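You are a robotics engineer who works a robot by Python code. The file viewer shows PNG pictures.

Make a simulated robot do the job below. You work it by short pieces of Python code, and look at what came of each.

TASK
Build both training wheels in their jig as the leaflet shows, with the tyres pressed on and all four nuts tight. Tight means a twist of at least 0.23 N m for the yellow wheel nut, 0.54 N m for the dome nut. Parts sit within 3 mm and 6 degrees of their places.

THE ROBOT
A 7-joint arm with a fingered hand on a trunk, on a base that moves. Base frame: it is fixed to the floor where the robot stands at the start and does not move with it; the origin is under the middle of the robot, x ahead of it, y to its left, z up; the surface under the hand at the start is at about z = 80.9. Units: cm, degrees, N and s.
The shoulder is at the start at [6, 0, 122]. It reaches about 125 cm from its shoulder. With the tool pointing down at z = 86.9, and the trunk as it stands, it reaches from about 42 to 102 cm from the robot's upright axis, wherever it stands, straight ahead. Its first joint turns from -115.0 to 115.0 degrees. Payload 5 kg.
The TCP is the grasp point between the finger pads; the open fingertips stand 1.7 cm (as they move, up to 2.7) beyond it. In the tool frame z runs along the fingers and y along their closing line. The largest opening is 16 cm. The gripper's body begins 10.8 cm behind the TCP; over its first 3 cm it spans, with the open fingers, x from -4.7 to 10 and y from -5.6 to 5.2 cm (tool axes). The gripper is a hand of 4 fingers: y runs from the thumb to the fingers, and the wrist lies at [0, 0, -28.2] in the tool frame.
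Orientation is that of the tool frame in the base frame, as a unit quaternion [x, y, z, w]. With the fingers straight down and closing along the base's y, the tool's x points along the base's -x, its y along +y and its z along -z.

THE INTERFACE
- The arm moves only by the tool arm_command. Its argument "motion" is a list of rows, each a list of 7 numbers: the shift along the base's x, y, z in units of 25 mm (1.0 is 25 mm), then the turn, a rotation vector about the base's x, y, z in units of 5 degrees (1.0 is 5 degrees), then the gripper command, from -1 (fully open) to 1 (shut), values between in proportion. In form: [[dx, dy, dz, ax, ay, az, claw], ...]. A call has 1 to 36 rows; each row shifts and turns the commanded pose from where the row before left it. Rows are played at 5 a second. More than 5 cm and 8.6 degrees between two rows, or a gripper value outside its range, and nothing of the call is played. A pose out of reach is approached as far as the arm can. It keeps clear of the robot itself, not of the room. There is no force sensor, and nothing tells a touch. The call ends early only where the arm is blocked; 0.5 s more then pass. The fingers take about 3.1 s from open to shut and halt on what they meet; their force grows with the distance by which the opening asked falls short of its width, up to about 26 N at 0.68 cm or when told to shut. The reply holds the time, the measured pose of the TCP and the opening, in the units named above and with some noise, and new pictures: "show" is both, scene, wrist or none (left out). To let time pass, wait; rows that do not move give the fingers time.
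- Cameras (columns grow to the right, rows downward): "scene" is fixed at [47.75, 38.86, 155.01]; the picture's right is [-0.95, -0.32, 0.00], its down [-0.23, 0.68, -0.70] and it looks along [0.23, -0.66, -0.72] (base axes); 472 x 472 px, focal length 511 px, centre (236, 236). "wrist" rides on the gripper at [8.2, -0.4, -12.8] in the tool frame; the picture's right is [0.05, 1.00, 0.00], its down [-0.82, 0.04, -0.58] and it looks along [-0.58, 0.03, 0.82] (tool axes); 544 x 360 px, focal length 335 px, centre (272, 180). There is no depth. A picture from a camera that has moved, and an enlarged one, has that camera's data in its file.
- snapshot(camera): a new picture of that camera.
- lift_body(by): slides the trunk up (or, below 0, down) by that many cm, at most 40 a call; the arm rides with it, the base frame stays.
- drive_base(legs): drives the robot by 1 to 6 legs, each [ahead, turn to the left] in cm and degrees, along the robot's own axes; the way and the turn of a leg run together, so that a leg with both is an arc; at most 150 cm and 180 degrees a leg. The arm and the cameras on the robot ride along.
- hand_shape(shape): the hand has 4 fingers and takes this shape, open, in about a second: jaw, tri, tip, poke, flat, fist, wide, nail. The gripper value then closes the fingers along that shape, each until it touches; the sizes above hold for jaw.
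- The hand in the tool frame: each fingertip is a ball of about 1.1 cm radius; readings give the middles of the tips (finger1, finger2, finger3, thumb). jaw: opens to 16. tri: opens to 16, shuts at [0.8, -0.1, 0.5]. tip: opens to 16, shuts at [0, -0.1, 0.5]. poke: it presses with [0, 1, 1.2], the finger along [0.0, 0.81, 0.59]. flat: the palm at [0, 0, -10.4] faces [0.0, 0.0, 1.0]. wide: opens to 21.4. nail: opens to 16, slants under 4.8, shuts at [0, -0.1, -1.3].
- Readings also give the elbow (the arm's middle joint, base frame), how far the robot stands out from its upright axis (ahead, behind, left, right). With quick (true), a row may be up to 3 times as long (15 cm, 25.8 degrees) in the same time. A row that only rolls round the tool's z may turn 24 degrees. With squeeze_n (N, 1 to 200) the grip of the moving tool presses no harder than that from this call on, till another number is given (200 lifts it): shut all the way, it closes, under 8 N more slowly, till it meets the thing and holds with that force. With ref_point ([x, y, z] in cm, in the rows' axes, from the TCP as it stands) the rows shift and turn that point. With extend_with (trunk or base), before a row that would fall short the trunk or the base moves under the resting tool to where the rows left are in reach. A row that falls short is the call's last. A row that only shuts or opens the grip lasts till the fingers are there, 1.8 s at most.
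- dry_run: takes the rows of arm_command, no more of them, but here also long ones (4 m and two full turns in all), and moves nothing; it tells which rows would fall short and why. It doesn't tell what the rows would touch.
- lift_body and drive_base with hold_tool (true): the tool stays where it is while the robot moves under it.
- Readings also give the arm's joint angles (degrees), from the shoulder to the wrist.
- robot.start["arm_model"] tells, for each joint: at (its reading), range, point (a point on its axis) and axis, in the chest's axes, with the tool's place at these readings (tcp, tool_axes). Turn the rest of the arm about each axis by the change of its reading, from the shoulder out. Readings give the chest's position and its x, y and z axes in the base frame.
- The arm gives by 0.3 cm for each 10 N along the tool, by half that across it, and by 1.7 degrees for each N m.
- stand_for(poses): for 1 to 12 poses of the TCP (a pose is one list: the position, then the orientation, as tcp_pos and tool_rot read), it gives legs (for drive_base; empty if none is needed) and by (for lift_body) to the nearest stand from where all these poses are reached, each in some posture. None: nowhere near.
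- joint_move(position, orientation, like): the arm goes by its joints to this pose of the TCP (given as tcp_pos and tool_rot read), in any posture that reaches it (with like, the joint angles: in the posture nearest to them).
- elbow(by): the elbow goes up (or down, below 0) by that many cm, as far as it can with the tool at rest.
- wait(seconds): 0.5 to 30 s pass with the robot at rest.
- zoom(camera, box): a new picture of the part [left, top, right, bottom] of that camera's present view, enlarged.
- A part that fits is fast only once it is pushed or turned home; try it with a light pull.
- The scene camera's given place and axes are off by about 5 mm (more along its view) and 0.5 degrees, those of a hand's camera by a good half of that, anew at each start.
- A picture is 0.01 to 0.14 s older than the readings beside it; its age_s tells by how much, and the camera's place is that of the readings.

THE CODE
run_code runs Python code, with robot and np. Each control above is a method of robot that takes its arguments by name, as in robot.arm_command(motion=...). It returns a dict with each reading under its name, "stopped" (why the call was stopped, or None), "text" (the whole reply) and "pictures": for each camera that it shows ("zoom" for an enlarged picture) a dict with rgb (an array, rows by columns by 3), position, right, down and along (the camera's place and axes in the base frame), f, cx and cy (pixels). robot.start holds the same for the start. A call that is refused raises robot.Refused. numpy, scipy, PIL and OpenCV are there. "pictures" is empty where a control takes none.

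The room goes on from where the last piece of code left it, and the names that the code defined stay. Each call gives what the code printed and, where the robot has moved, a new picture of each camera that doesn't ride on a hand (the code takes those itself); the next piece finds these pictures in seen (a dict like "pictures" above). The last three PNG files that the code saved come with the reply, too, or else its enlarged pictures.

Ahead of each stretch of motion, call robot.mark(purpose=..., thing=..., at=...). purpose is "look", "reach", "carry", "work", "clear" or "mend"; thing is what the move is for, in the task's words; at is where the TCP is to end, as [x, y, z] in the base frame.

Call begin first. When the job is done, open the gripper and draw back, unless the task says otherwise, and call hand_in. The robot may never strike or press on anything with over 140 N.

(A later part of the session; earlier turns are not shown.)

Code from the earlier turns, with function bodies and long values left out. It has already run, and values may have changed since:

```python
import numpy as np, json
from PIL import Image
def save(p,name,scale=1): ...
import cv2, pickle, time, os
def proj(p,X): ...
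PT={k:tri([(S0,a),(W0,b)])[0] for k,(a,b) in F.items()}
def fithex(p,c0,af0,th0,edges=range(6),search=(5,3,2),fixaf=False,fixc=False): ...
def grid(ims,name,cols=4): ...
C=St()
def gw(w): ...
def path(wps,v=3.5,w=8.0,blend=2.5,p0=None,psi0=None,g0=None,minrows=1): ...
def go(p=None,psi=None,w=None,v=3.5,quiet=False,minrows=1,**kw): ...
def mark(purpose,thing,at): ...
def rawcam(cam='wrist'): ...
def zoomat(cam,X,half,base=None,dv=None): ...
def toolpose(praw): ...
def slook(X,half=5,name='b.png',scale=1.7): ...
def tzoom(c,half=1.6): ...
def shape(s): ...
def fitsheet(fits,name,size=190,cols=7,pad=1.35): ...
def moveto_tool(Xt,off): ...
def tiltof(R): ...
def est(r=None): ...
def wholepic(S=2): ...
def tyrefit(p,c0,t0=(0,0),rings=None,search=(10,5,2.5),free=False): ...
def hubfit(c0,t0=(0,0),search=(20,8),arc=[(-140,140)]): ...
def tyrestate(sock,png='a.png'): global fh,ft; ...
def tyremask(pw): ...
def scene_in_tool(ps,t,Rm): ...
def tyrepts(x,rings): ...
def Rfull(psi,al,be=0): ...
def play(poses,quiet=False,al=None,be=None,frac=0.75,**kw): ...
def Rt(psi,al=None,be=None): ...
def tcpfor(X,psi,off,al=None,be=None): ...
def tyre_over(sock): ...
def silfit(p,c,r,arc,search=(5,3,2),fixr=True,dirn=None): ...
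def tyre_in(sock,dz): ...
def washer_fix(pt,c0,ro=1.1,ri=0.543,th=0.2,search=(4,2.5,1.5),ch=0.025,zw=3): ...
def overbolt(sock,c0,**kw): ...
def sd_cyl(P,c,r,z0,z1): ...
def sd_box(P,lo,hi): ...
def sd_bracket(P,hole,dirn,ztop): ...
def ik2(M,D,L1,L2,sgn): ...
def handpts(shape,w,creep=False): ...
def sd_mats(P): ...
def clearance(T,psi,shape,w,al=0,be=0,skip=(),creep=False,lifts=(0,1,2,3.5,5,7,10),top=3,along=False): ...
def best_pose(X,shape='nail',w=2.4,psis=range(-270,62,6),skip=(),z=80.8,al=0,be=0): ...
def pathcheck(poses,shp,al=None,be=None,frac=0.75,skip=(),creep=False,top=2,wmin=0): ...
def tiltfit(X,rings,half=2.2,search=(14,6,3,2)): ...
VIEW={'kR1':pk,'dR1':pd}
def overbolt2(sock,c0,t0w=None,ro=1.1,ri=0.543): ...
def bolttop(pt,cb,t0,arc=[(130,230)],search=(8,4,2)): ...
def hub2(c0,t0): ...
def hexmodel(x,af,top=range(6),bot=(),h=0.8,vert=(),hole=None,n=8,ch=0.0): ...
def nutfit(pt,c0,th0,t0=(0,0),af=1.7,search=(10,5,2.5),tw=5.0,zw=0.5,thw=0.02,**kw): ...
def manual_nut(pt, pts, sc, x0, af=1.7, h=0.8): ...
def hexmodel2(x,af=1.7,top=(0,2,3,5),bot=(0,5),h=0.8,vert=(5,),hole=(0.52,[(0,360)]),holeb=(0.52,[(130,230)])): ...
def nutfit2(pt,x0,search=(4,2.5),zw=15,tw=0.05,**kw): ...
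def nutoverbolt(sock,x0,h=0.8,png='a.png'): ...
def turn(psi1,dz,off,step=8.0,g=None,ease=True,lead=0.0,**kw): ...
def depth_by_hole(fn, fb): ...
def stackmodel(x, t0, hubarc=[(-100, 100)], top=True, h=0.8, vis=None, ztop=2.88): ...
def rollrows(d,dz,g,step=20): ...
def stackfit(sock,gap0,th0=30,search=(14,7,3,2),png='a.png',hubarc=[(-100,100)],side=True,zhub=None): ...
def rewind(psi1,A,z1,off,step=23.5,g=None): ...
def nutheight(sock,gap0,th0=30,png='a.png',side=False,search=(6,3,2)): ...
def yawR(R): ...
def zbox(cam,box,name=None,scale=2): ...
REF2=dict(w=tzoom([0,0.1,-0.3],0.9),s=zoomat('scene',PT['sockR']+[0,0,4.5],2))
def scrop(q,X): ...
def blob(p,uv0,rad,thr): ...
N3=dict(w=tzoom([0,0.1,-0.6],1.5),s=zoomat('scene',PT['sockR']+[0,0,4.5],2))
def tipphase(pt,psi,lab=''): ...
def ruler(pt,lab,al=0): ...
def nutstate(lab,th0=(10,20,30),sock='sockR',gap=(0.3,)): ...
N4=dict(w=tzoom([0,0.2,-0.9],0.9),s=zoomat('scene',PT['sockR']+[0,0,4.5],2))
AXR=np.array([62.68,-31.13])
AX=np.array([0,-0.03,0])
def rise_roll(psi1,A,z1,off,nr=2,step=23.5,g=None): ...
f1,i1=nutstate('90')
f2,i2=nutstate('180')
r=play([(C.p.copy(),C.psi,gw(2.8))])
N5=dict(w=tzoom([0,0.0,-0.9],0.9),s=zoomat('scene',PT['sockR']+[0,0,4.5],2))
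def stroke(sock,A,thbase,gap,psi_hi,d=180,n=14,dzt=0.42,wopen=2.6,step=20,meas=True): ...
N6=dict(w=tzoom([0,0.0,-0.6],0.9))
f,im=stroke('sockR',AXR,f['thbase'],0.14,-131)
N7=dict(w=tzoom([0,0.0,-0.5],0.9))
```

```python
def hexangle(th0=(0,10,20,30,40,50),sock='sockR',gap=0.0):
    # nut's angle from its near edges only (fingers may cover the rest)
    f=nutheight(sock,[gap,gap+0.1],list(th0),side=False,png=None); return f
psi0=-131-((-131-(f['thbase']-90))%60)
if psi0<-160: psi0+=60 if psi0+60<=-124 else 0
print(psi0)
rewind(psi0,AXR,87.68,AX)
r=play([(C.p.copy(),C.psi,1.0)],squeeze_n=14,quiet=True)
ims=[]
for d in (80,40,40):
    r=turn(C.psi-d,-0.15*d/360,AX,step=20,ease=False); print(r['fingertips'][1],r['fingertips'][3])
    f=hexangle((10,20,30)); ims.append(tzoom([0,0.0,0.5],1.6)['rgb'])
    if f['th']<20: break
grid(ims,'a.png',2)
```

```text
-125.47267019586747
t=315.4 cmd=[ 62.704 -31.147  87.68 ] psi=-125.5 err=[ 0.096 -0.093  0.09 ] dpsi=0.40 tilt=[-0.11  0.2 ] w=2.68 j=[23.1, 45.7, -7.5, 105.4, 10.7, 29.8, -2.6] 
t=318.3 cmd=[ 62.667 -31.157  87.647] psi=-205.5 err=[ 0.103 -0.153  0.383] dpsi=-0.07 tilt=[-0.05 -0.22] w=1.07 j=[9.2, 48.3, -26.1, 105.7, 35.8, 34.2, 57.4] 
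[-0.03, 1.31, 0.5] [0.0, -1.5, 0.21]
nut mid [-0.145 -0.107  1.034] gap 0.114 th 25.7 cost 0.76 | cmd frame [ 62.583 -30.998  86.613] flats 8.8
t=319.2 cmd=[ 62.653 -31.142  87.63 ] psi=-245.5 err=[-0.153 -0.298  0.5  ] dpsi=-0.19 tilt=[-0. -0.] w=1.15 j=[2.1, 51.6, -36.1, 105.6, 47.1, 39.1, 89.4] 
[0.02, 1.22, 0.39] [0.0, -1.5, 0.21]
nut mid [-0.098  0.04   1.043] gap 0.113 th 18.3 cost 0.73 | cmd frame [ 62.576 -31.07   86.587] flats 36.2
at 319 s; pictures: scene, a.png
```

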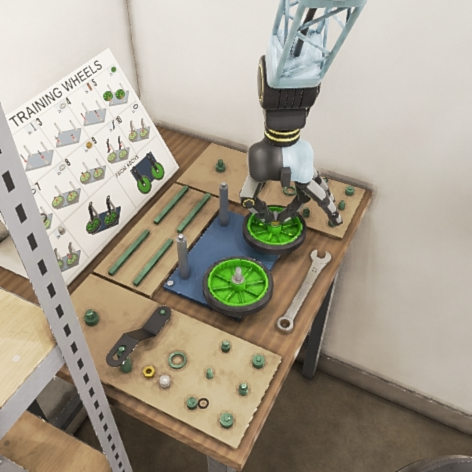

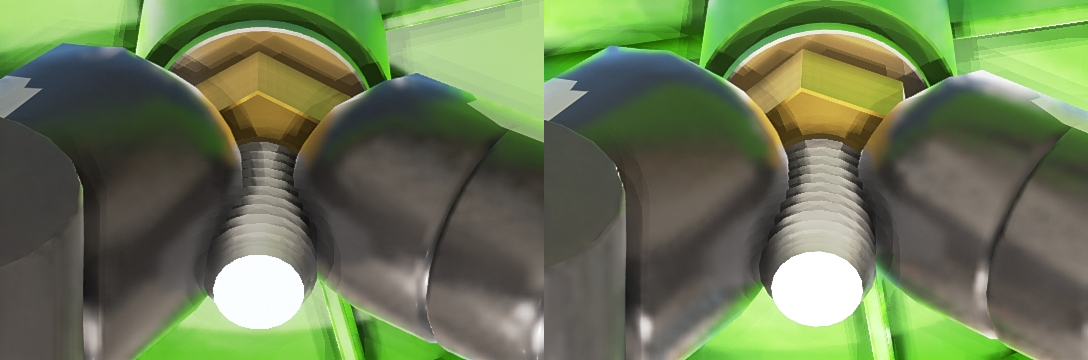

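```python
r=turn(C.psi-25,0,AX,step=13,ease=False); print(r['fingertips'][1],r['fingertips'][3])
f=hexangle((-10,0,10,20)); im=tzoom([0,0.0,0.5],1.6)['rgb']
r=play([(C.p.copy(),C.psi,gw(2.6))])
f=nutheight('sockR',[0,0.1],[-10,0,10,20],side=True,png=None)
N8=dict(w=tzoom([0,0.0,-0.4],0.9),s=zoomat('scene',PT['sockR']+[0,0,4.5],2))
grid([im,tzoom([0,0,0.6],1.6)['rgb']],'a.png',2)
grid([ruler(N6['w'],'after 6'),ruler(N7['w'],'after 7'),ruler(N8['w'],'after 8')],'b.png',5); tipphase(N8['w'],C.psi,'now')
grid([scrop(q['s'],PT['sockR']+[0,0,4.6]) for q in (N4,N8)],'c.png',3)
```

```text
t=320.0 cmd=[ 62.65 -31.13  87.63] psi=-270.5 err=[-0.05 -0.24  0.38] dpsi=-0.01 tilt=[-0.24 -0.08] w=1.21 j=[-1.4, 53.7, -40.9, 105.8, 52.5, 41.4, 110.5] 
[0.06, 1.34, 0.5] [0.0, -1.5, 0.21]
nut mid [-0.017 -0.01   1.075] gap 0.071 th 20.7 cost 0.79 | cmd frame [ 62.66  -31.113  86.555] flats 8.9
t=321.5 cmd=[ 62.65 -31.13  87.63] psi=-270.5 err=[-0.1  -0.13 -0.02] dpsi=0.15 tilt=[-0.16  0.  ] w=2.63 j=[-1.2, 54.0, -40.5, 105.7, 52.7, 41.2, 110.2] 
nut mid [-0.029  0.125  0.819] gap 0.004 th 21.0 cost 0.37 | cmd frame [ 62.525 -31.099  86.811] flats 8.5
now N 20 amp 0.0018 vertex tool 11.6 vertex base 5.9 r 0.385
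at 321 s; pictures: scene, a.png, b.png, c.png
```

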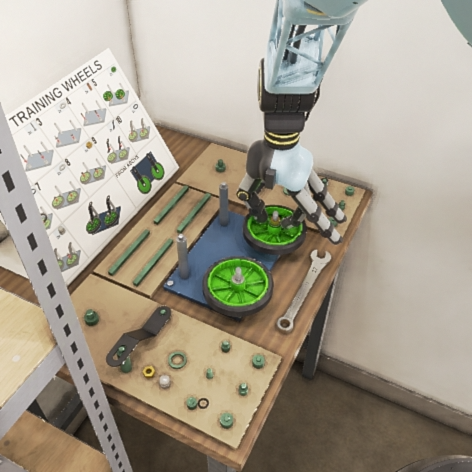

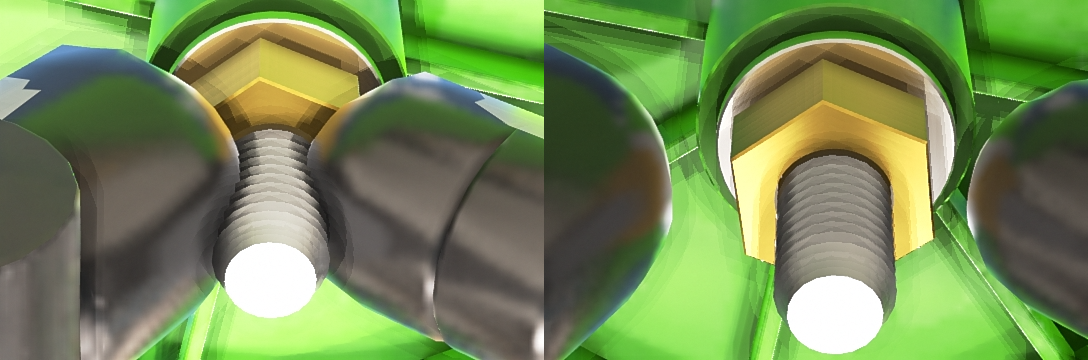

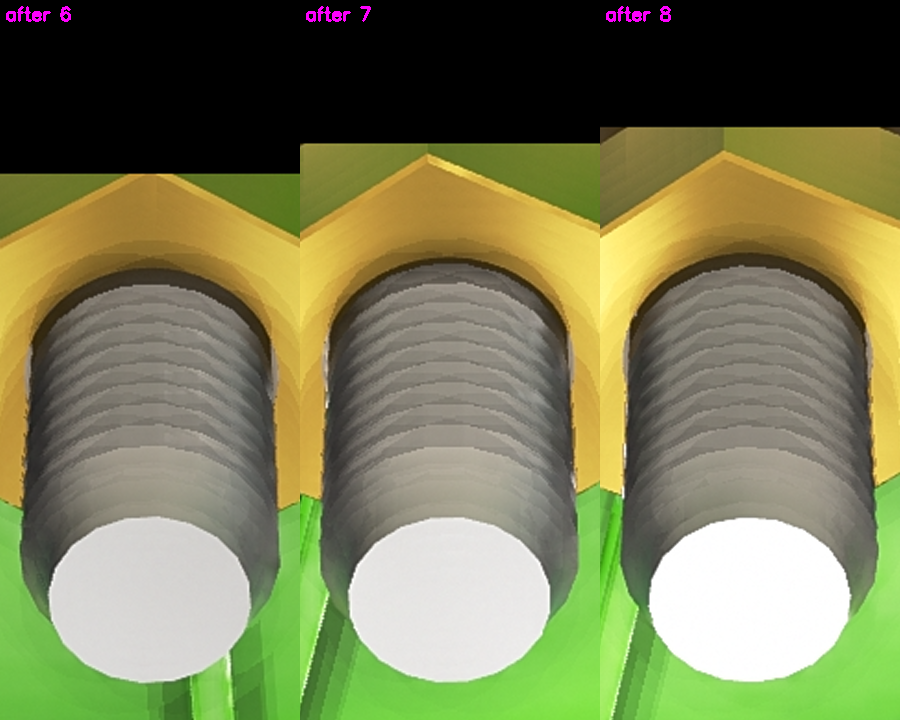

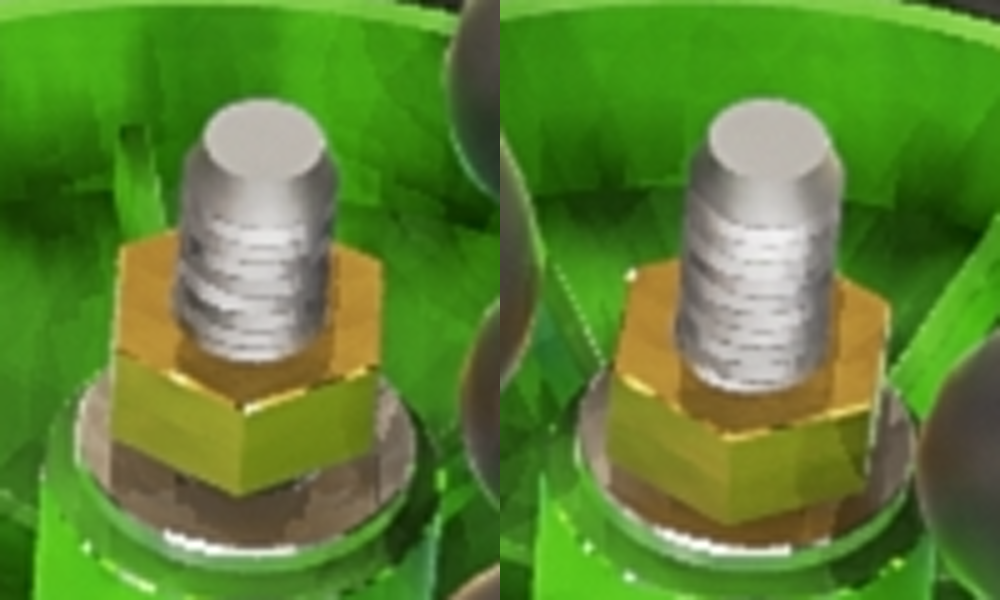

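```python
pt=tzoom([0.8,0.1,1.2],0.5); save(pt,'a.png',2)
q=N8['s']; u=proj(q,PT['sockR']+[0,0.7,3.5])[0].astype(int)
Image.fromarray(cv2.resize(q['rgb'][u[1]-30:u[1]+30,u[0]-45:u[0]+45],None,fx=12,fy=12,interpolation=cv2.INTER_CUBIC)).save('b.png')
```

```text
at 321 s; pictures: a.png, b.png
```

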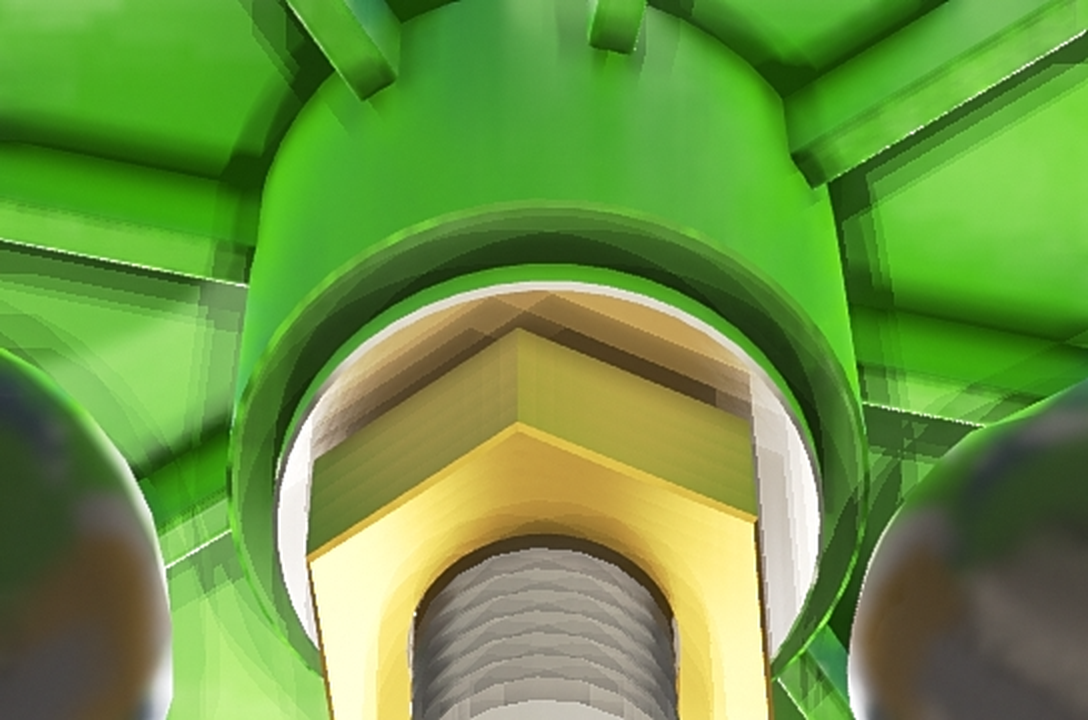

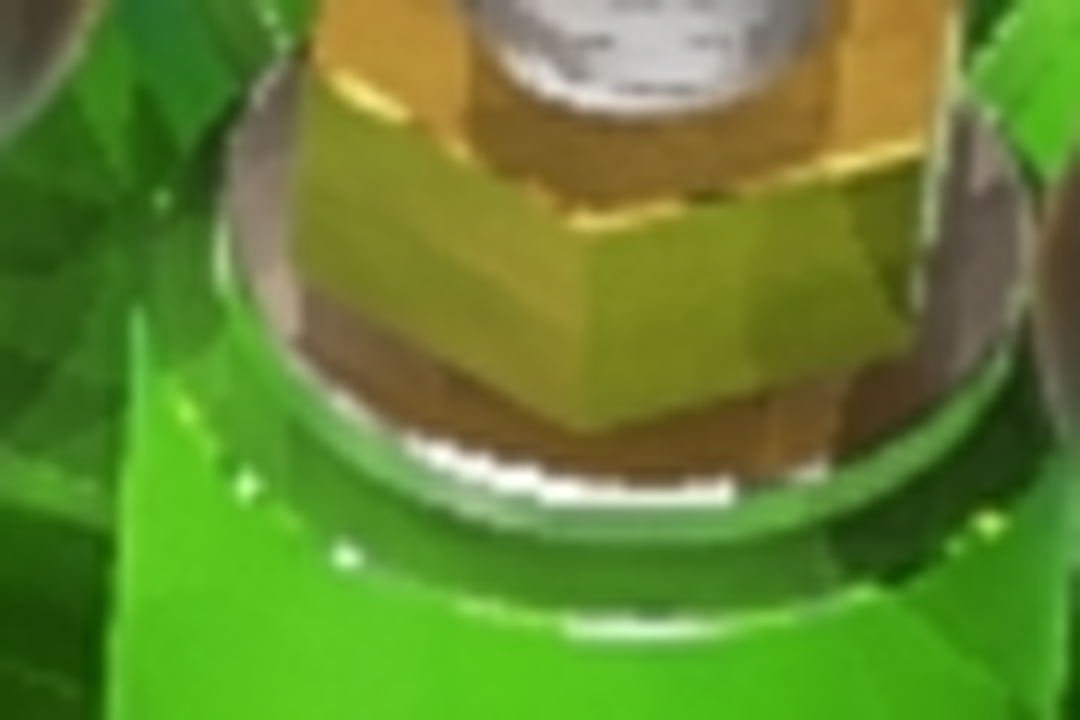

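```python
psi0=f['thbase']-150; print(psi0)
rewind(psi0,AXR,87.7,AX)
r=play([(C.p.copy(),C.psi,1.0)],squeeze_n=14,quiet=True)
ims=[]
for d in (130,50):
    r=turn(C.psi-d,-0.15*d/360,AX,step=20,ease=False); print(r['fingertips'][1],r['fingertips'][3])
    f=hexangle((0,10,20,30),gap=-0.05); ims.append(tzoom([0,0.0,0.5],1.6)['rgb'])
    if f['th']<12: break
r=play([(C.p.copy(),C.psi,gw(2.6))])
f=nutheight('sockR',[-0.08,0],[-10,0,10,20,30],side=True,png=None)
grid(ims,'b.png',2)
pt=tzoom([0.8,0.1,1.2],0.5); save(pt,'a.png',2)
```

```text
-141.5226629079651
t=323.4 cmd=[ 62.699 -31.153  87.7  ] psi=-141.5 err=[ 0.041 -0.077  0.07 ] dpsi=0.31 tilt=[-0.08  0.22] w=2.61 j=[19.7, 46.0, -11.9, 105.5, 16.7, 30.4, 8.7] 
t=326.4 cmd=[ 62.65  -31.129  87.646] psi=-271.5 err=[-0.17  -0.401  0.574] dpsi=-0.26 tilt=[-0.32  0.33] w=1.32 j=[-2.0, 54.0, -41.7, 105.7, 52.6, 41.9, 111.9] 
[-0.06, 1.07, 0.29] [0.09, -1.17, 0.15]
nut mid [-0.158 -0.058  1.242] gap -0.015 th 31.2 cost 0.43 | cmd frame [ 62.712 -30.973  86.404] flats 57.3
t=327.4 cmd=[ 62.661 -31.107  87.625] psi=-321.5 err=[-0.221 -0.153  0.525] dpsi=-0.19 tilt=[-0.07 -0.15] w=1.31 j=[-7.0, 58.4, -49.6, 105.7, 61.2, 47.7, 156.3] 
[-0.06, 1.07, 0.29] [0.01, -1.36, 0.17]
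nut mid [ 0.007 -0.094  1.198] gap -0.016 th 31.0 cost 0.63 | cmd frame [ 62.715 -31.184  86.427] flats 7.5
t=328.9 cmd=[ 62.661 -31.107  87.625] psi=-321.5 err=[-0.001 -0.073 -0.115] dpsi=0.06 tilt=[-0.18 -0.18] w=2.66 j=[-6.9, 58.6, -49.1, 105.9, 61.8, 46.9, 155.7] 
nut mid [ 0.062 -0.056  0.855] gap -0.068 th 31.6 cost 0.51 | cmd frame [ 62.648 -31.189  86.77 ] flats 6.9
at 329 s; pictures: scene, b.png, a.png
```

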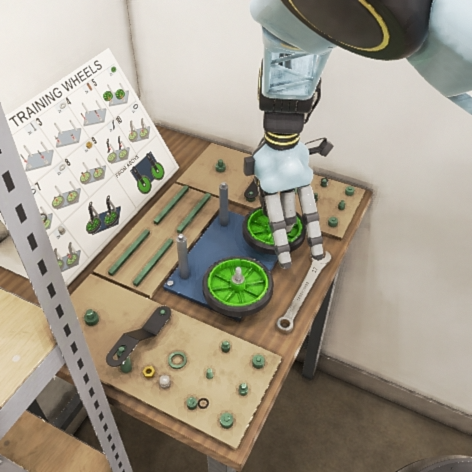

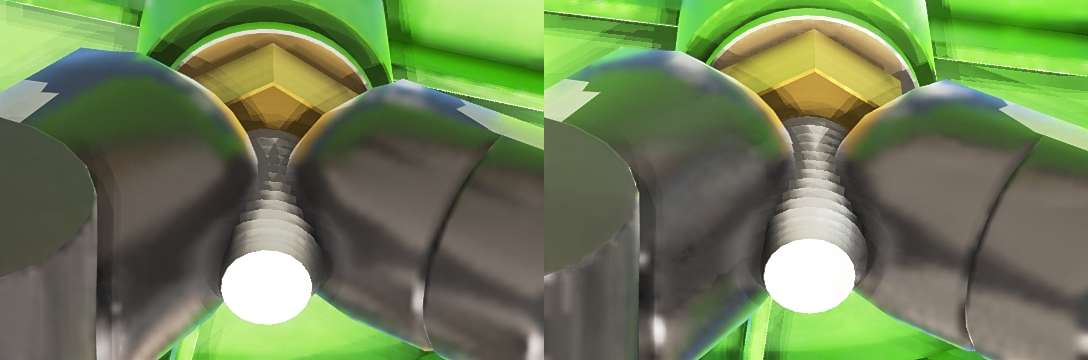

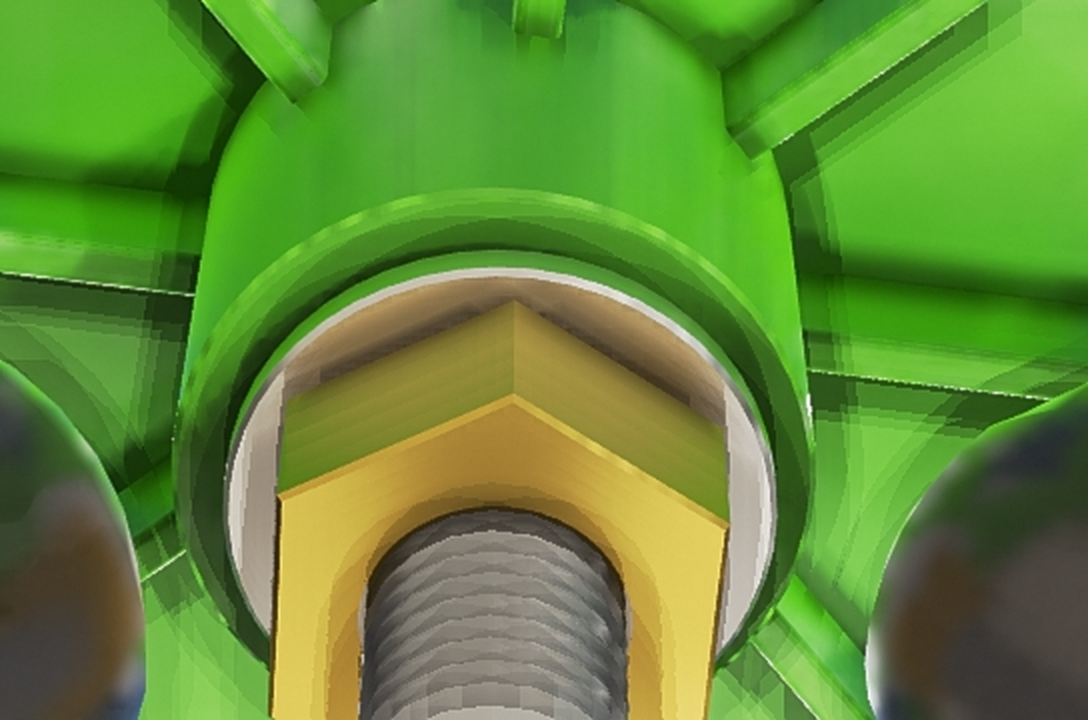

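```python
NUTR=dict(thbase=6.9)
p=zoomat('scene',PT['yL'],2.5)
best=None
for th in range(0,60,10):
    f_=fithex(p,PT['yL'],1.7,th,search=(8,4,2),fixaf=True)
    if best is None or f_['rms']<best['rms']: best=f_
print(best['c'],best['th']%60,best['rms'])
fitsheet([('y',best)],'a.png',500,pad=2.4)
slook([71,3,82],9,'b.png',2)
PT['yL']=best['c'].copy(); thL=best['th']%60
res=[]
for k in range(-5,2):
  for dpsi in (-8,-4,0,4,8):
    psi=thL-90+60*k+dpsi
    for al in (0,-3,-6):
      for be in (-30,-24,-18,-12,-6,0,6,12,18,24,30):
        Rm=Rt(psi,al,be); T=np.r_[PT['yL'][:2],80.9]-Rm@np.array([0,-0.14,-0.1+abs(np.sin(np.radians(be)))*0.3])
        c=clearance(T,psi,'nail',2.2,al,be,skip=('yL','yR'),lifts=(0,1,2,3.5,5),top=3,along=True)
        res.append((c[0][0],round(psi),dpsi,al,be,c))
res.sort(key=lambda r:-r[0])
for r in res[:25]: print(r)
```

```text
[73.62   3.696 81.7  ] 54.24112556522096 0.23126213173967883
(-0.06, -164, -8, -6, 18, [(-0.06, 'brL', 'mid'), (0.17, 'dL', 'thumb'), (0.63, 'mat', 'idle')])
(-0.06, -164, -8, -6, 24, [(-0.06, 'dL', 'thumb'), (0.18, 'brL', 'mid'), (0.31, 'mat', 'idle')])
(-0.12, -344, -8, 0, -24, [(-0.12, 'brL', 'thumb'), (0.07, 'dL', 'mid'), (1.08, 'ringL', 'thumb')])
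(-0.12, 16, -8, 0, -24, [(-0.12, 'brL', 'thumb'), (0.07, 'dL', 'mid'), (1.08, 'ringL', 'thumb')])
(-0.15, -344, -8, 0, -30, [(-0.15, 'dL', 'mid'), (0.11, 'brL', 'thumb'), (0.9, 'ringL', 'thumb')])
(-0.15, -164, -8, -3, 18, [(-0.15, 'brL', 'mid'), (0.01, 'mat', 'idle'), (0.13, 'dL', 'thumb')])
(-0.15, 16, -8, 0, -30, [(-0.15, 'dL', 'mid'), (0.11, 'brL', 'thumb'), (0.9, 'ringL', 'thumb')])
(-0.19, -344, -8, -3, -30, [(-0.19, 'dL', 'mid'), (0.0, 'brL', 'thumb'), (0.89, 'ringL', 'thumb')])
(-0.19, 16, -8, -3, -30, [(-0.19, 'dL', 'mid'), (0.0, 'brL', 'thumb'), (0.89, 'ringL', 'thumb')])
(-0.21, -344, -8, -3, -24, [(-0.21, 'brL', 'thumb'), (0.04, 'dL', 'mid'), (1.06, 'ringL', 'thumb')])
(-0.21, 16, -8, -3, -24, [(-0.21, 'brL', 'thumb'), (0.04, 'dL', 'mid'), (1.06, 'ringL', 'thumb')])
(-0.22, -344, -8, -6, -30, [(-0.22, 'dL', 'mid'), (-0.08, 'brL', 'thumb'), (0.88, 'ringL', 'thumb')])
(-0.22, -208, 8, -6, 18, [(-0.22, 'pgL1', 'idle'), (-0.05, 'upright', 'thumb'), (0.24, 'ringL', 'mid')])
(-0.22, 16, -8, -6, -30, [(-0.22, 'dL', 'mid'), (-0.08, 'brL', 'thumb'), (0.88, 'ringL', 'thumb')])
(-0.24, -160, -4, -6, 24, [(-0.24, 'dL', 'thumb'), (-0.14, 'brL', 'mid'), (0.24, 'supL', 'idle')])
(-0.27, -164, -8, -6, 30, [(-0.27, 'dL', 'thumb'), (-0.03, 'mat', 'idle'), (0.4, 'brL', 'mid')])
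(-0.28, -344, -8, -6, -24, [(-0.28, 'brL', 'thumb'), (0.03, 'dL', 'mid'), (1.04, 'ringL', 'thumb')])
(-0.28, 16, -8, -6, -24, [(-0.28, 'brL', 'thumb'), (0.03, 'dL', 'mid'), (1.04, 'ringL', 'thumb')])
(-0.29, -164, -8, -6, 12, [(-0.29, 'brL', 'mid'), (0.39, 'dL', 'thumb'), (0.78, 'supL', 'idle')])
(-0.31, -164, -8, -3, 24, [(-0.31, 'mat', 'idle'), (-0.1, 'dL', 'thumb'), (0.07, 'brL', 'mid')])
(-0.32, -340, -4, 0, -30, [(-0.32, 'dL', 'mid'), (-0.23, 'brL', 'thumb'), (1.08, 'ringL', 'thumb')])
(-0.32, 20, -4, 0, -30, [(-0.32, 'dL', 'mid'), (-0.23, 'brL', 'thumb'), (1.08, 'ringL', 'thumb')])
(-0.34, -344, -8, 0, -18, [(-0.34, 'brL', 'thumb'), (0.3, 'dL', 'mid'), (1.24, 'ringL', 'thumb')])
(-0.34, -208, 8, 0, 12, [(-0.34, 'mat', 'idle'), (-0.25, 'upright', 'thumb'), (-0.13, 'pgL1', 'idle')])
(-0.34, -160, -4, -3, 24, [(-0.34, 'mat', 'idle'), (-0.28, 'dL', 'thumb'), (-0.25, 'brL', 'mid')])
at 329 s; pictures: a.png, b.png
```

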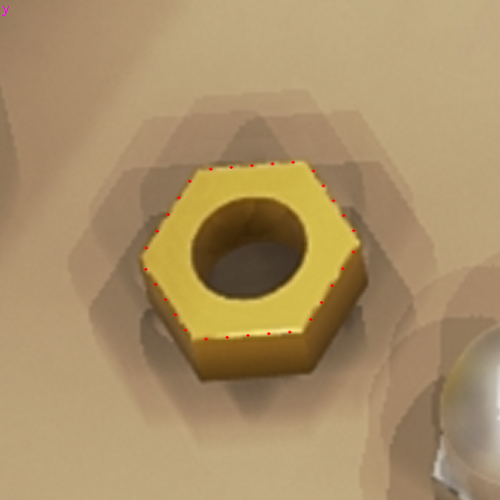

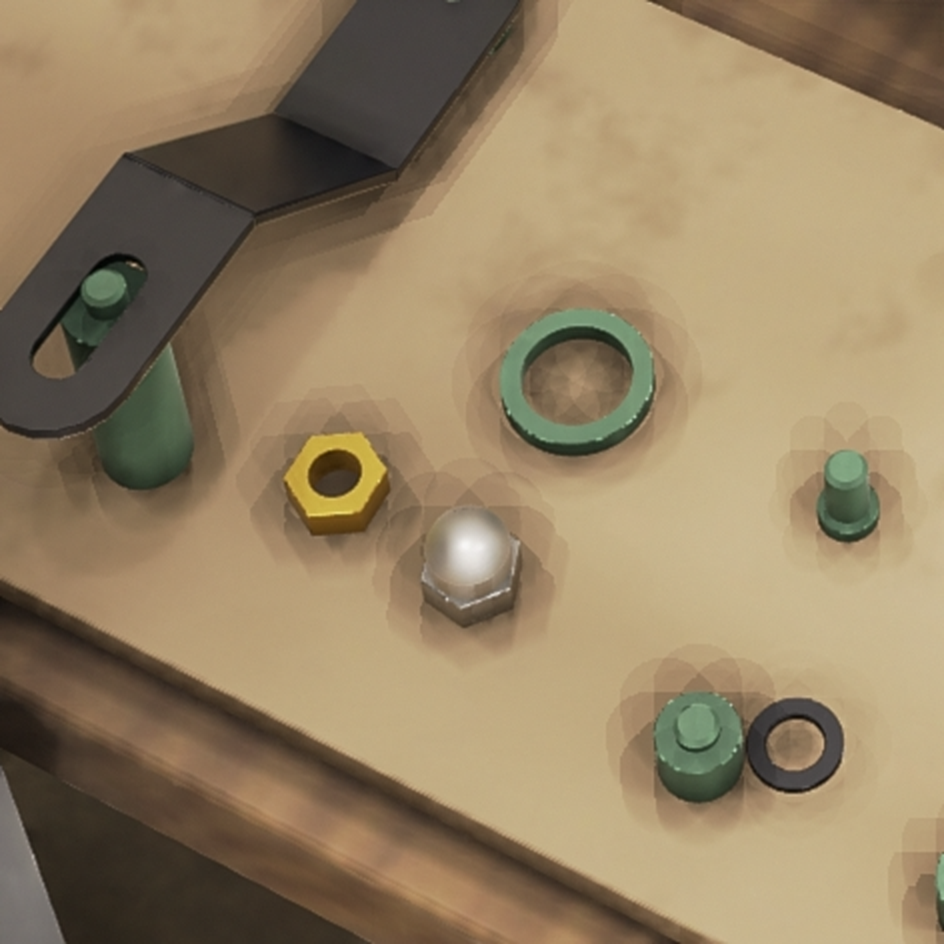

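```python
res=[]
for psi in list(range(-40,40,3))+list(range(-220,-140,3)):
    off=abs(((psi-(thL-90))+30)%60-30); w=1.96*np.cos(np.radians(30-off))+0.4
    for al in (0,-3,-6):
      for be in (-24,-18,-12,-6,0,6,12,18,24):
        Rm=Rt(psi,al,be); T=np.r_[PT['yL'][:2],80.9]-Rm@np.array([0,-0.14,-0.1+abs(np.sin(np.radians(be)))*0.3])
        c=clearance(T,psi,'nail',w,al,be,skip=('yL','yR'),lifts=(0,1,2,3.5,5,7),top=3,along=True)
        res.append((c[0][0],round(psi),round(off),al,be,c))
res.sort(key=lambda r:-r[0])
for r in res[:20]: print(r)
print()
for r in [r for r in res if abs(r[4])<=6][:12]: print(r)
print()
for r in [r for r in res if r[2]<=15][:8]: print(r)
```

```text
(0.72, -184, 28, -6, 12, [(0.72, 'brL', 'idle'), (0.8, 'ringL', 'mid'), (0.93, 'wheelL', 'idle')])
(0.7, -187, 29, -6, 12, [(0.7, 'ringL', 'mid'), (0.82, 'brL', 'idle'), (0.84, 'wheelL', 'idle')])
(0.7, -181, 25, -6, 12, [(0.7, 'brL', 'idle'), (0.91, 'ringL', 'mid'), (0.93, 'supL', 'idle')])
(0.7, -178, 22, -6, 12, [(0.7, 'brL', 'idle'), (0.93, 'supL', 'idle'), (0.96, 'mat', 'idle')])
(0.65, -175, 19, -6, 18, [(0.65, 'mat', 'idle'), (0.7, 'dL', 'thumb'), (0.83, 'brL', 'mid')])
(0.64, -178, 22, -6, 18, [(0.64, 'mat', 'idle'), (0.83, 'dL', 'thumb'), (0.88, 'ringL', 'mid')])
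(0.63, 2, 22, 0, -18, [(0.63, 'ringL', 'thumb'), (0.83, 'brL', 'thumb'), (0.93, 'dL', 'mid')])
(0.63, -184, 28, -6, 18, [(0.63, 'mat', 'idle'), (0.67, 'ringL', 'mid'), (0.75, 'wheelL', 'idle')])
(0.63, -181, 25, -6, 18, [(0.63, 'mat', 'idle'), (0.77, 'ringL', 'mid'), (0.78, 'wheelL', 'idle')])
(0.61, -190, 26, -6, 12, [(0.61, 'ringL', 'mid'), (0.82, 'wheelL', 'idle'), (0.95, 'mat', 'idle')])
(0.59, 2, 22, 0, -12, [(0.59, 'brL', 'thumb'), (0.78, 'ringL', 'thumb'), (1.0, 'upright', 'idle')])
(0.59, 5, 19, 0, -24, [(0.59, 'dL', 'mid'), (0.59, 'ringL', 'thumb'), (0.82, 'brL', 'thumb')])
(0.58, 5, 19, 0, -18, [(0.58, 'brL', 'thumb'), (0.76, 'ringL', 'thumb'), (0.8, 'dL', 'mid')])
(0.58, -187, 29, -6, 18, [(0.58, 'ringL', 'mid'), (0.63, 'mat', 'idle'), (0.76, 'wheelL', 'idle')])
(0.58, -175, 19, -6, 12, [(0.58, 'brL', 'mid'), (0.91, 'dL', 'thumb'), (0.96, 'mat', 'idle')])
(0.56, -172, 16, -6, 18, [(0.56, 'dL', 'thumb'), (0.58, 'brL', 'mid'), (0.65, 'mat', 'idle')])
(0.54, 2, 22, -3, -18, [(0.54, 'ringL', 'thumb'), (0.77, 'brL', 'thumb'), (0.87, 'dL', 'mid')])
(0.54, 2, 22, -3, -12, [(0.54, 'brL', 'thumb'), (0.7, 'ringL', 'thumb'), (1.02, 'upright', 'idle')])
(0.52, 5, 19, -3, -24, [(0.52, 'ringL', 'thumb'), (0.53, 'dL', 'mid'), (0.74, 'brL', 'thumb')])
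(0.52, -193, 23, -6, 12, [(0.52, 'ringL', 'mid'), (0.89, 'wheelL', 'idle'), (0.95, 'mat', 'idle')])

(0.47, -193, 23, -3, 6, [(0.47, 'ringL', 'mid'), (0.61, 'mat', 'idle'), (0.71, 'brL', 'idle')])
(0.41, -184, 28, -6, 6, [(0.41, 'brL', 'idle'), (0.53, 'board', 'palm'), (0.53, 'upright', 'palm')])
(0.4, -178, 22, -6, 6, [(0.4, 'brL', 'idle'), (0.65, 'supL', 'idle'), (0.8, 'upright', 'palm')])
(0.39, -181, 25, -6, 6, [(0.39, 'brL', 'idle'), (0.63, 'supL', 'idle'), (0.67, 'upright', 'palm')])
(0.37, -196, 20, -3, 6, [(0.37, 'ringL', 'mid'), (0.45, 'upright', 'thumb'), (0.61, 'mat', 'idle')])
(0.36, -187, 29, -6, 6, [(0.36, 'board', 'palm'), (0.36, 'upright', 'palm'), (0.5, 'brL', 'idle')])
(0.33, 2, 22, 0, -6, [(0.33, 'upright', 'idle'), (0.34, 'brL', 'thumb'), (0.92, 'ringL', 'thumb')])
(0.33, -175, 19, -6, 6, [(0.33, 'brL', 'mid'), (0.75, 'supL', 'idle'), (0.94, 'upright', 'palm')])
(0.29, 2, 22, -3, -6, [(0.29, 'upright', 'idle'), (0.31, 'brL', 'thumb'), (0.85, 'ringL', 'thumb')])
(0.29, -190, 26, -3, 6, [(0.29, 'brL', 'idle'), (0.58, 'ringL', 'mid'), (0.61, 'mat', 'idle')])
(0.26, 2, 22, -6, -6, [(0.26, 'brL', 'thumb'), (0.3, 'upright', 'idle'), (0.78, 'ringL', 'thumb')])
(0.18, -190, 26, -6, 6, [(0.18, 'board', 'palm'), (0.18, 'upright', 'palm'), (0.7, 'brL', 'idle')])

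(0.35, -169, 13, -6, 18, [(0.35, 'brL', 'mid'), (0.42, 'dL', 'thumb'), (0.65, 'mat', 'idle')])
(0.31, 11, 13, 0, -24, [(0.31, 'brL', 'thumb'), (0.32, 'dL', 'mid'), (0.85, 'ringL', 'thumb')])
(0.28, -202, 14, -6, 18, [(0.28, 'ringL', 'mid'), (0.63, 'mat', 'idle'), (0.68, 'upright', 'thumb')])
(0.22, 11, 13, -3, -24, [(0.22, 'brL', 'thumb'), (0.27, 'dL', 'mid'), (0.81, 'ringL', 'thumb')])
(0.21, -205, 11, -6, 18, [(0.21, 'pgL1', 'idle'), (0.25, 'ringL', 'mid'), (0.31, 'upright', 'thumb')])
(0.2, -202, 14, -6, 24, [(0.2, 'ringL', 'mid'), (0.29, 'mat', 'idle'), (0.46, 'pgL1', 'idle')])
(0.2, -169, 13, -6, 24, [(0.2, 'dL', 'thumb'), (0.33, 'mat', 'idle'), (0.59, 'brL', 'mid')])
(0.18, -202, 14, -3, 12, [(0.18, 'ringL', 'mid'), (0.27, 'upright', 'thumb'), (0.31, 'mat', 'idle')])
at 329 s; pictures: none, as the robot has not moved
```

```python
psi,al,be=6,0,-18
Rm=Rt(psi,al,be); Tg=np.r_[PT['yL'][:2],80.9]-Rm@np.array([0.0,-0.14,0.0]); ax=Rm[:,2]
print(Tg,clearance(Tg,psi,'nail',2.4,al,be,skip=('yL','yR'),lifts=(0,1,2,3.5,5,7,10),top=5,along=True,creep=True))
mark('clear','yellow wheel nut (right)',[62.7,-31,96])
r=play(path([([62.7,-31.0,96],C.psi+24,C.g)],v=3.5))
shape('nail')
mark('reach','yellow wheel nut (left)',Tg)
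g=gw(2.5); H=Tg-ax*3.5
# roll on the way over the jig
n=15; ts=np.cumsum(np.r_[.5,np.ones(n-2),.7]); ts/=ts[-1]; pA=C.p.copy(); pB=np.array([66.5,-8,96.5]); a0=C.psi
P1=[(pA+(pB-pA)*t**1.5,a0+(-12-a0)*t,g) for t in ts]
P2=path([(Tg-ax*14,psi,g),(H,psi,g)],v=2.6,blend=4,p0=pB,psi0=-12,g0=g)
print(np.diff([a for q,a,g_ in P1]).max())
for q,a,g_ in P1[::3]: print(np.round(q,1),round(a),clearance(q,a,'nail',8,0,0,lifts=(0,),top=1))
ALLP=P1+P2
```

```text
[73.605  3.835 80.9  ] [(0.49, 'brL', 'thumb'), (0.77, 'dL', 'mid'), (0.8, 'ringL', 'thumb'), (0.98, 'upright', 'creep'), (2.78, 'supL', 'thumb')]
t=330.4 cmd=[ 62.7 -31.   96. ] psi=-297.5 err=[ 0.03  0.08 -0.06] dpsi=0.20 tilt=[-0.1  -0.06] w=2.57 j=[-8.4, 50.6, -51.3, 106.3, 51.9, 50.0, 138.0] 
20.107229782251096
[ 62.7 -30.8  96. ] -287 [(5.5, 'posts', 'thumb')]
[ 63.2 -28.2  96.1] -227 [(7.41, 'wheelR', 'mid')]
[ 63.9 -23.9  96.2] -167 [(5.64, 'posts', 'idle')]
[ 64.8 -18.4  96.3] -107 [(4.75, 'posts', 'idle')]
[ 65.8 -12.   96.4] -46 [(7.7, 'wheelL', 'thumb')]
at 331 s; pictures: scene
```

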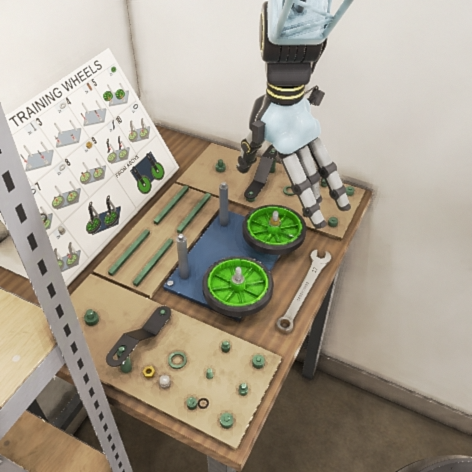

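```python
for k,(q,a,g_) in enumerate(P2):
    b=be*min(1,(k+1)/int(len(P2)*0.6)); print(np.round(q,1),round(a),round(b),clearance(q,a,'nail',2.5,0,b,skip=('yL','yR'),lifts=(0,),top=2))
r=play(P1,quick=True); print(r['elbow'])
r=play(P2,al=al,be=be,frac=0.6); print(r['fingertips'],r['elbow']); est()
p=wholepic(1); save(p,'b.png',2)
base=rawcam(); tp,R=toolpose(base); c0=R.T@(PT['yL']-tp); t0=tiltof(R); print(c0,t0)
pt=tzoom(c0,1.6)
fn=nutfit(pt,c0,(psi+180-thL)%60,t0,search=(25,12,5,2.5),zw=20,top=range(6),hole=(0.52,[(0,360)]))
print(tp+R@fn['c']); fitsheet([('n',fn)],'a.png',600,pad=1.9)
```

```text
[66.8 -6.7 96.2] -10 -3 [(6.54, 'board', 'idle'), (6.54, 'upright', 'idle')]
[67.4 -4.3 95.8] -6 -6 [(5.12, 'board', 'idle'), (5.12, 'upright', 'idle')]
[68.  -2.  95.3] -2 -9 [(4.73, 'board', 'idle'), (4.73, 'upright', 'idle')]
[68.6  0.4 94.8] 1 -12 [(5.29, 'board', 'idle'), (5.29, 'upright', 'idle')]
[69.3  2.4 93.5] 4 -15 [(5.62, 'upright', 'idle'), (5.66, 'board', 'idle')]
[70.2  3.4 91.4] 6 -18 [(5.39, 'upright', 'idle'), (5.56, 'board', 'idle')]
[71.   3.6 89.1] 6 -18 [(4.7, 'upright', 'idle'), (5.01, 'board', 'idle')]
[71.7  3.6 86.7] 6 -18 [(3.2, 'brL', 'thumb'), (3.96, 'upright', 'idle')]
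[72.3  3.7 85.1] 6 -18 [(2.28, 'brL', 'thumb'), (2.46, 'dL', 'mid')]
[72.5  3.7 84.2] 6 -18 [(1.76, 'dL', 'mid'), (1.91, 'brL', 'thumb')]
t=334.8 cmd=[66.5 -8.  96.5] psi=-12.0 err=[-0.11 -0.25 -0.15] dpsi=0.29 tilt=[0.01 0.11] w=2.36 j=[20.9, 35.8, 16.6, 111.7, -17.0, 35.0, -71.6] 
[36.62, -10.22, 160.28]
t=337.3 cmd=[72.53   3.722 84.229] psi=6.0 err=[-0.14  -0.032 -0.069] dpsi=0.04 tilt=[  1.95 -17.58] w=2.43 j=[-1.1, 46.4, 2.0, 115.1, -30.2, 0.5, -63.6] 
[[3.06, 12.33, -1.25], [0.0, 2.25, -1.1], [-2.99, 12.21, -1.25], [0.02, -2.49, -1.45]] [45.52, 0.84, 152.95]
reading [-0.14  -0.032 -0.069] cam [-0.038 -0.036 -0.137] fk [-0.056 -0.107  0.016]
[-0.324 -0.107  2.623] (np.float64(-0.050361951920417876), np.float64(17.802760556091133))
nut [-0.298 -0.168  2.617  9.696 -0.114 17.929] rms 0.27
[73.6    3.633 81.697]
at 337 s; pictures: scene, b.png, a.png
```

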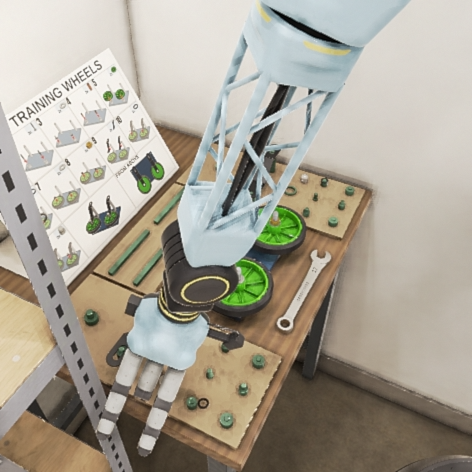

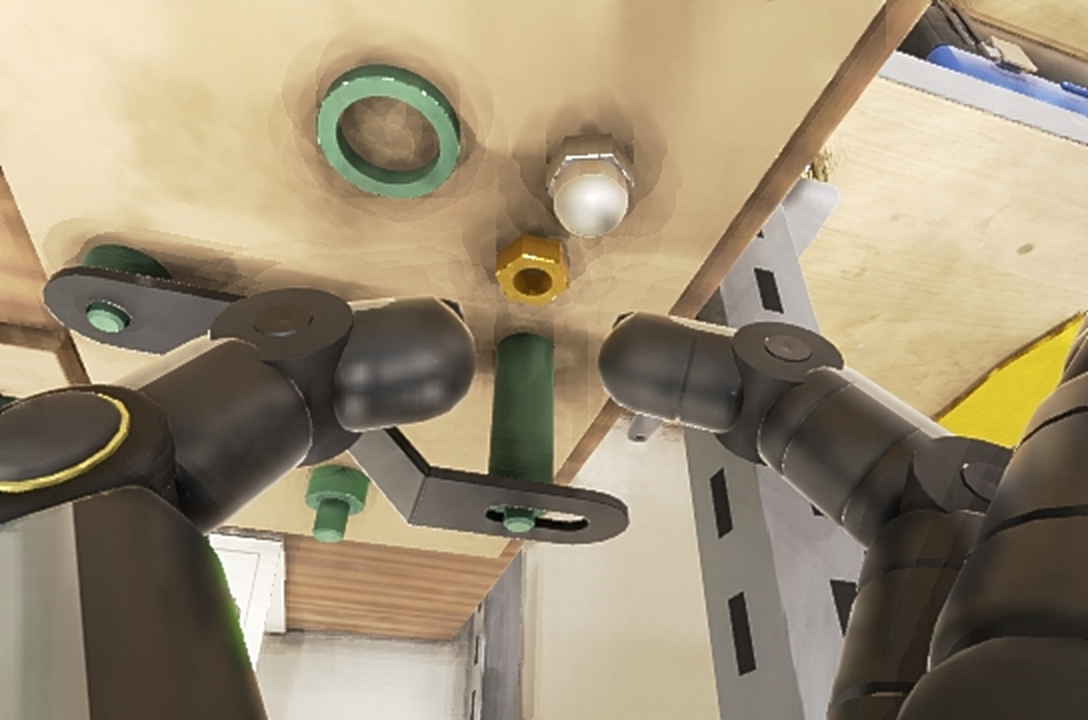

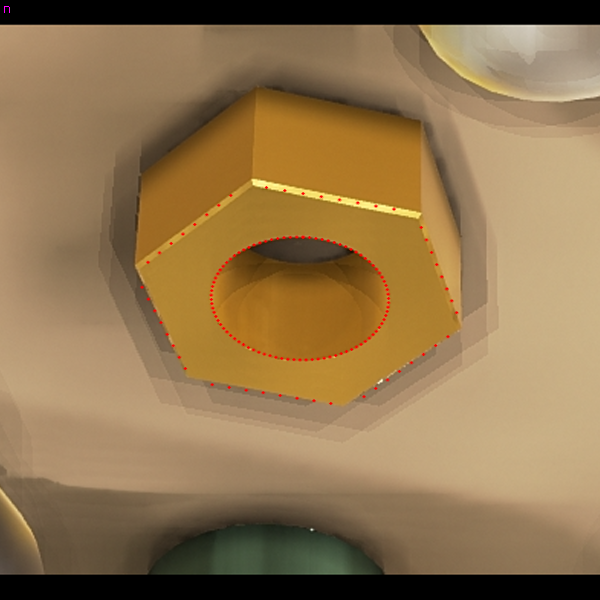

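```python
T=moveto_tool(fn['c'],[-0.08,-0.14,-0.74])
r=go(T,v=1.2,minrows=4); print(r['fingertips']); est()
base=rawcam(); tp,R=toolpose(base); t0=tiltof(R)
pt=tzoom([0,-0.1,-0.5],1.7)
fn=nutfit(pt,[-0.08,-0.14,-0.74],fn['th'],t0,search=(14,7,3),zw=20,top=(0,2,3,5),bot=(0,5),hole=(0.52,[(0,360)]))
fitsheet([('n',fn)],'a.png',600,pad=1.9)
p=wholepic(1); save(p,'b.png',2)
```

```text
t=338.6 cmd=[73.77   3.825 81.103] psi=6.0 err=[-0.    -0.095 -0.043] dpsi=0.04 tilt=[  1.95 -17.58] w=2.47 j=[-2.0, 50.4, 0.9, 112.2, -30.2, -0.7, -63.3] 
[[3.06, 12.33, -1.25], [0.0, 2.25, -1.1], [-2.99, 12.21, -1.25], [0.02, -2.49, -1.45]]
reading [-0.    -0.095 -0.043] cam [ 0.009 -0.059 -0.071] fk [-0.058 -0.212 -0.053]
nut [-0.064 -0.102 -0.65  12.374  0.058 18.088] rms 0.33
at 339 s; pictures: scene, a.png, b.png
```

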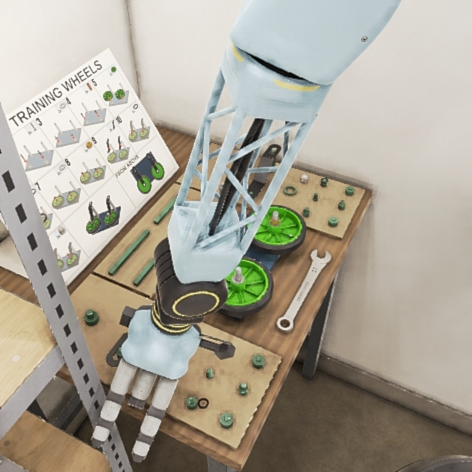

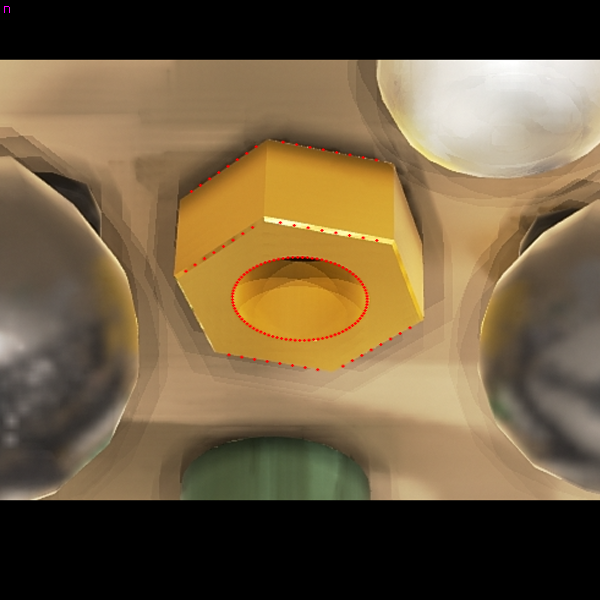

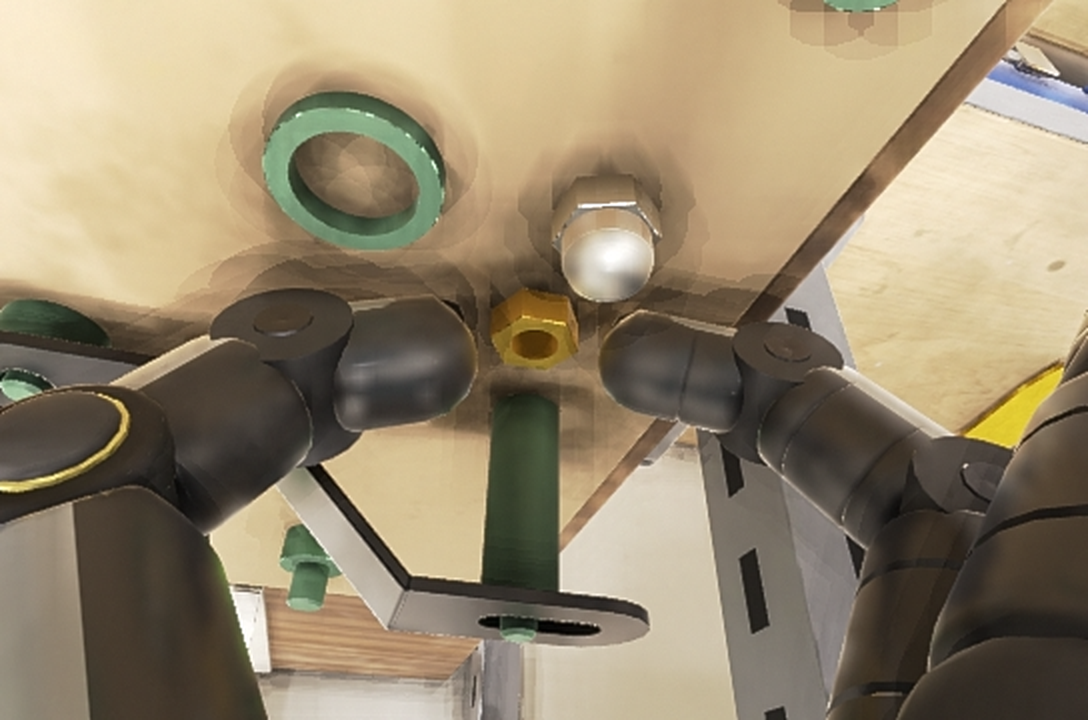

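```python
T=C.p+[0,0,-0.17]
r=play([(T,C.psi,C.g),(T,C.psi,1.0)],squeeze_n=5); print(r['fingertips'])
pt=tzoom([0,-0.1,-0.5],1.7); save(pt,'a.png',2)
```

```text
t=339.6 cmd=[73.77   3.825 80.933] psi=6.0 err=[-0.06  -0.065  0.127] dpsi=0.04 tilt=[  1.85 -17.81] w=1.39 j=[-2.0, 50.4, 0.9, 112.2, -30.2, -0.8, -63.3] 
[[3.04, 12.07, -1.22], [0.0, 1.61, -1.21], [-2.98, 12.41, -1.42], [0.06, -2.06, -1.38]]
at 340 s; pictures: scene, a.png
```

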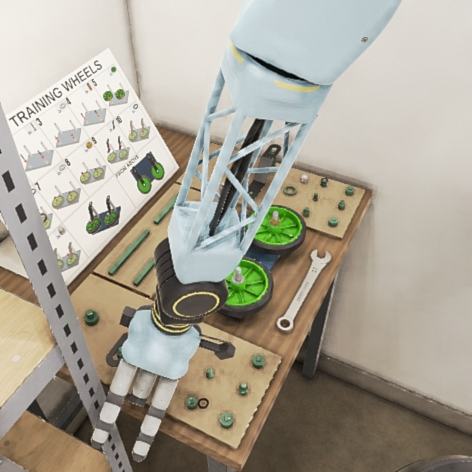

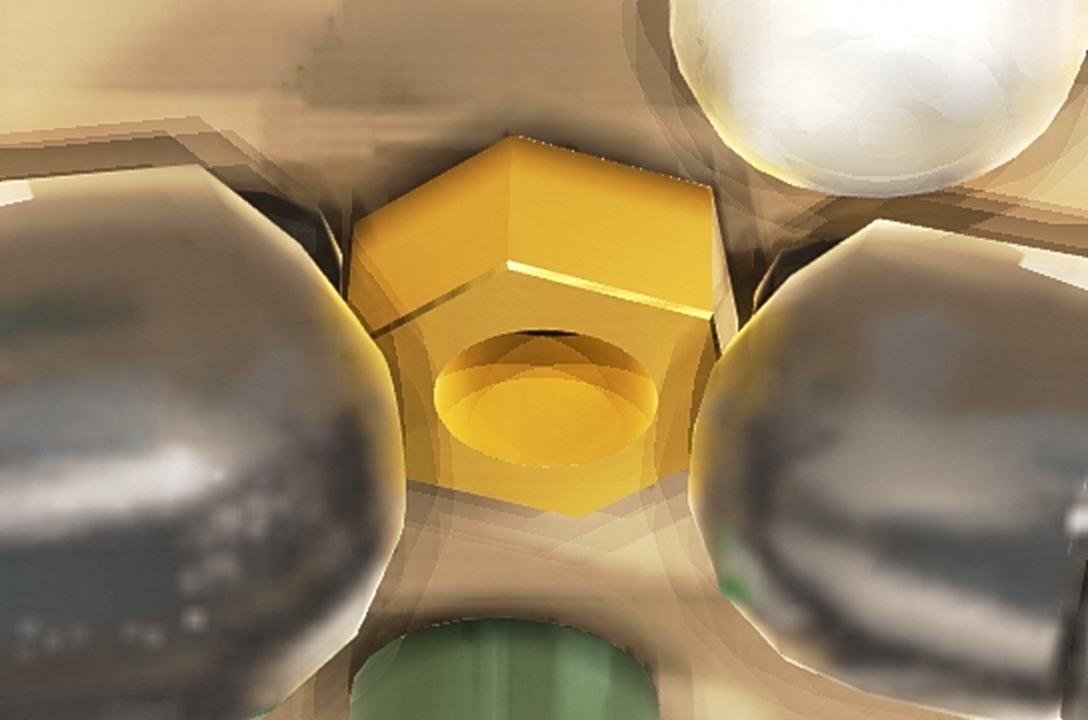

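```python
mark('carry','yellow wheel nut (left)',PT['sockL']+[0,0,4.1])
ax=Rt(C.psi)[:,2]; p0=C.p.copy()
r=play([(p0-ax*d,C.psi,1.0) for d in (0.5,1.3,2.1,2.9)]); print(r['fingertips'])
pt=tzoom([0,-0.1,-0.5],1.7); save(pt,'a.png',2)
base=rawcam(); tp,R=toolpose(base); t0=tiltof(R)
VIEW['dL1']=zoomat('wrist',PT['dL'],2.2); VIEW['brL1']=zoomat('wrist',[77.5,2,86],7)
```

```text
t=340.8 cmd=[72.879  3.731 83.691] psi=6.0 err=[-0.109 -0.041 -0.081] dpsi=0.04 tilt=[  1.85 -17.81] w=0.89 j=[-1.2, 47.1, 1.8, 114.6, -30.5, 0.3, -63.3] 
[[3.07, 10.86, -0.29], [0.07, 1.4, -1.13], [-2.99, 10.92, -0.34], [0.05, -1.94, -1.35]]
at 341 s; pictures: scene, a.png
```

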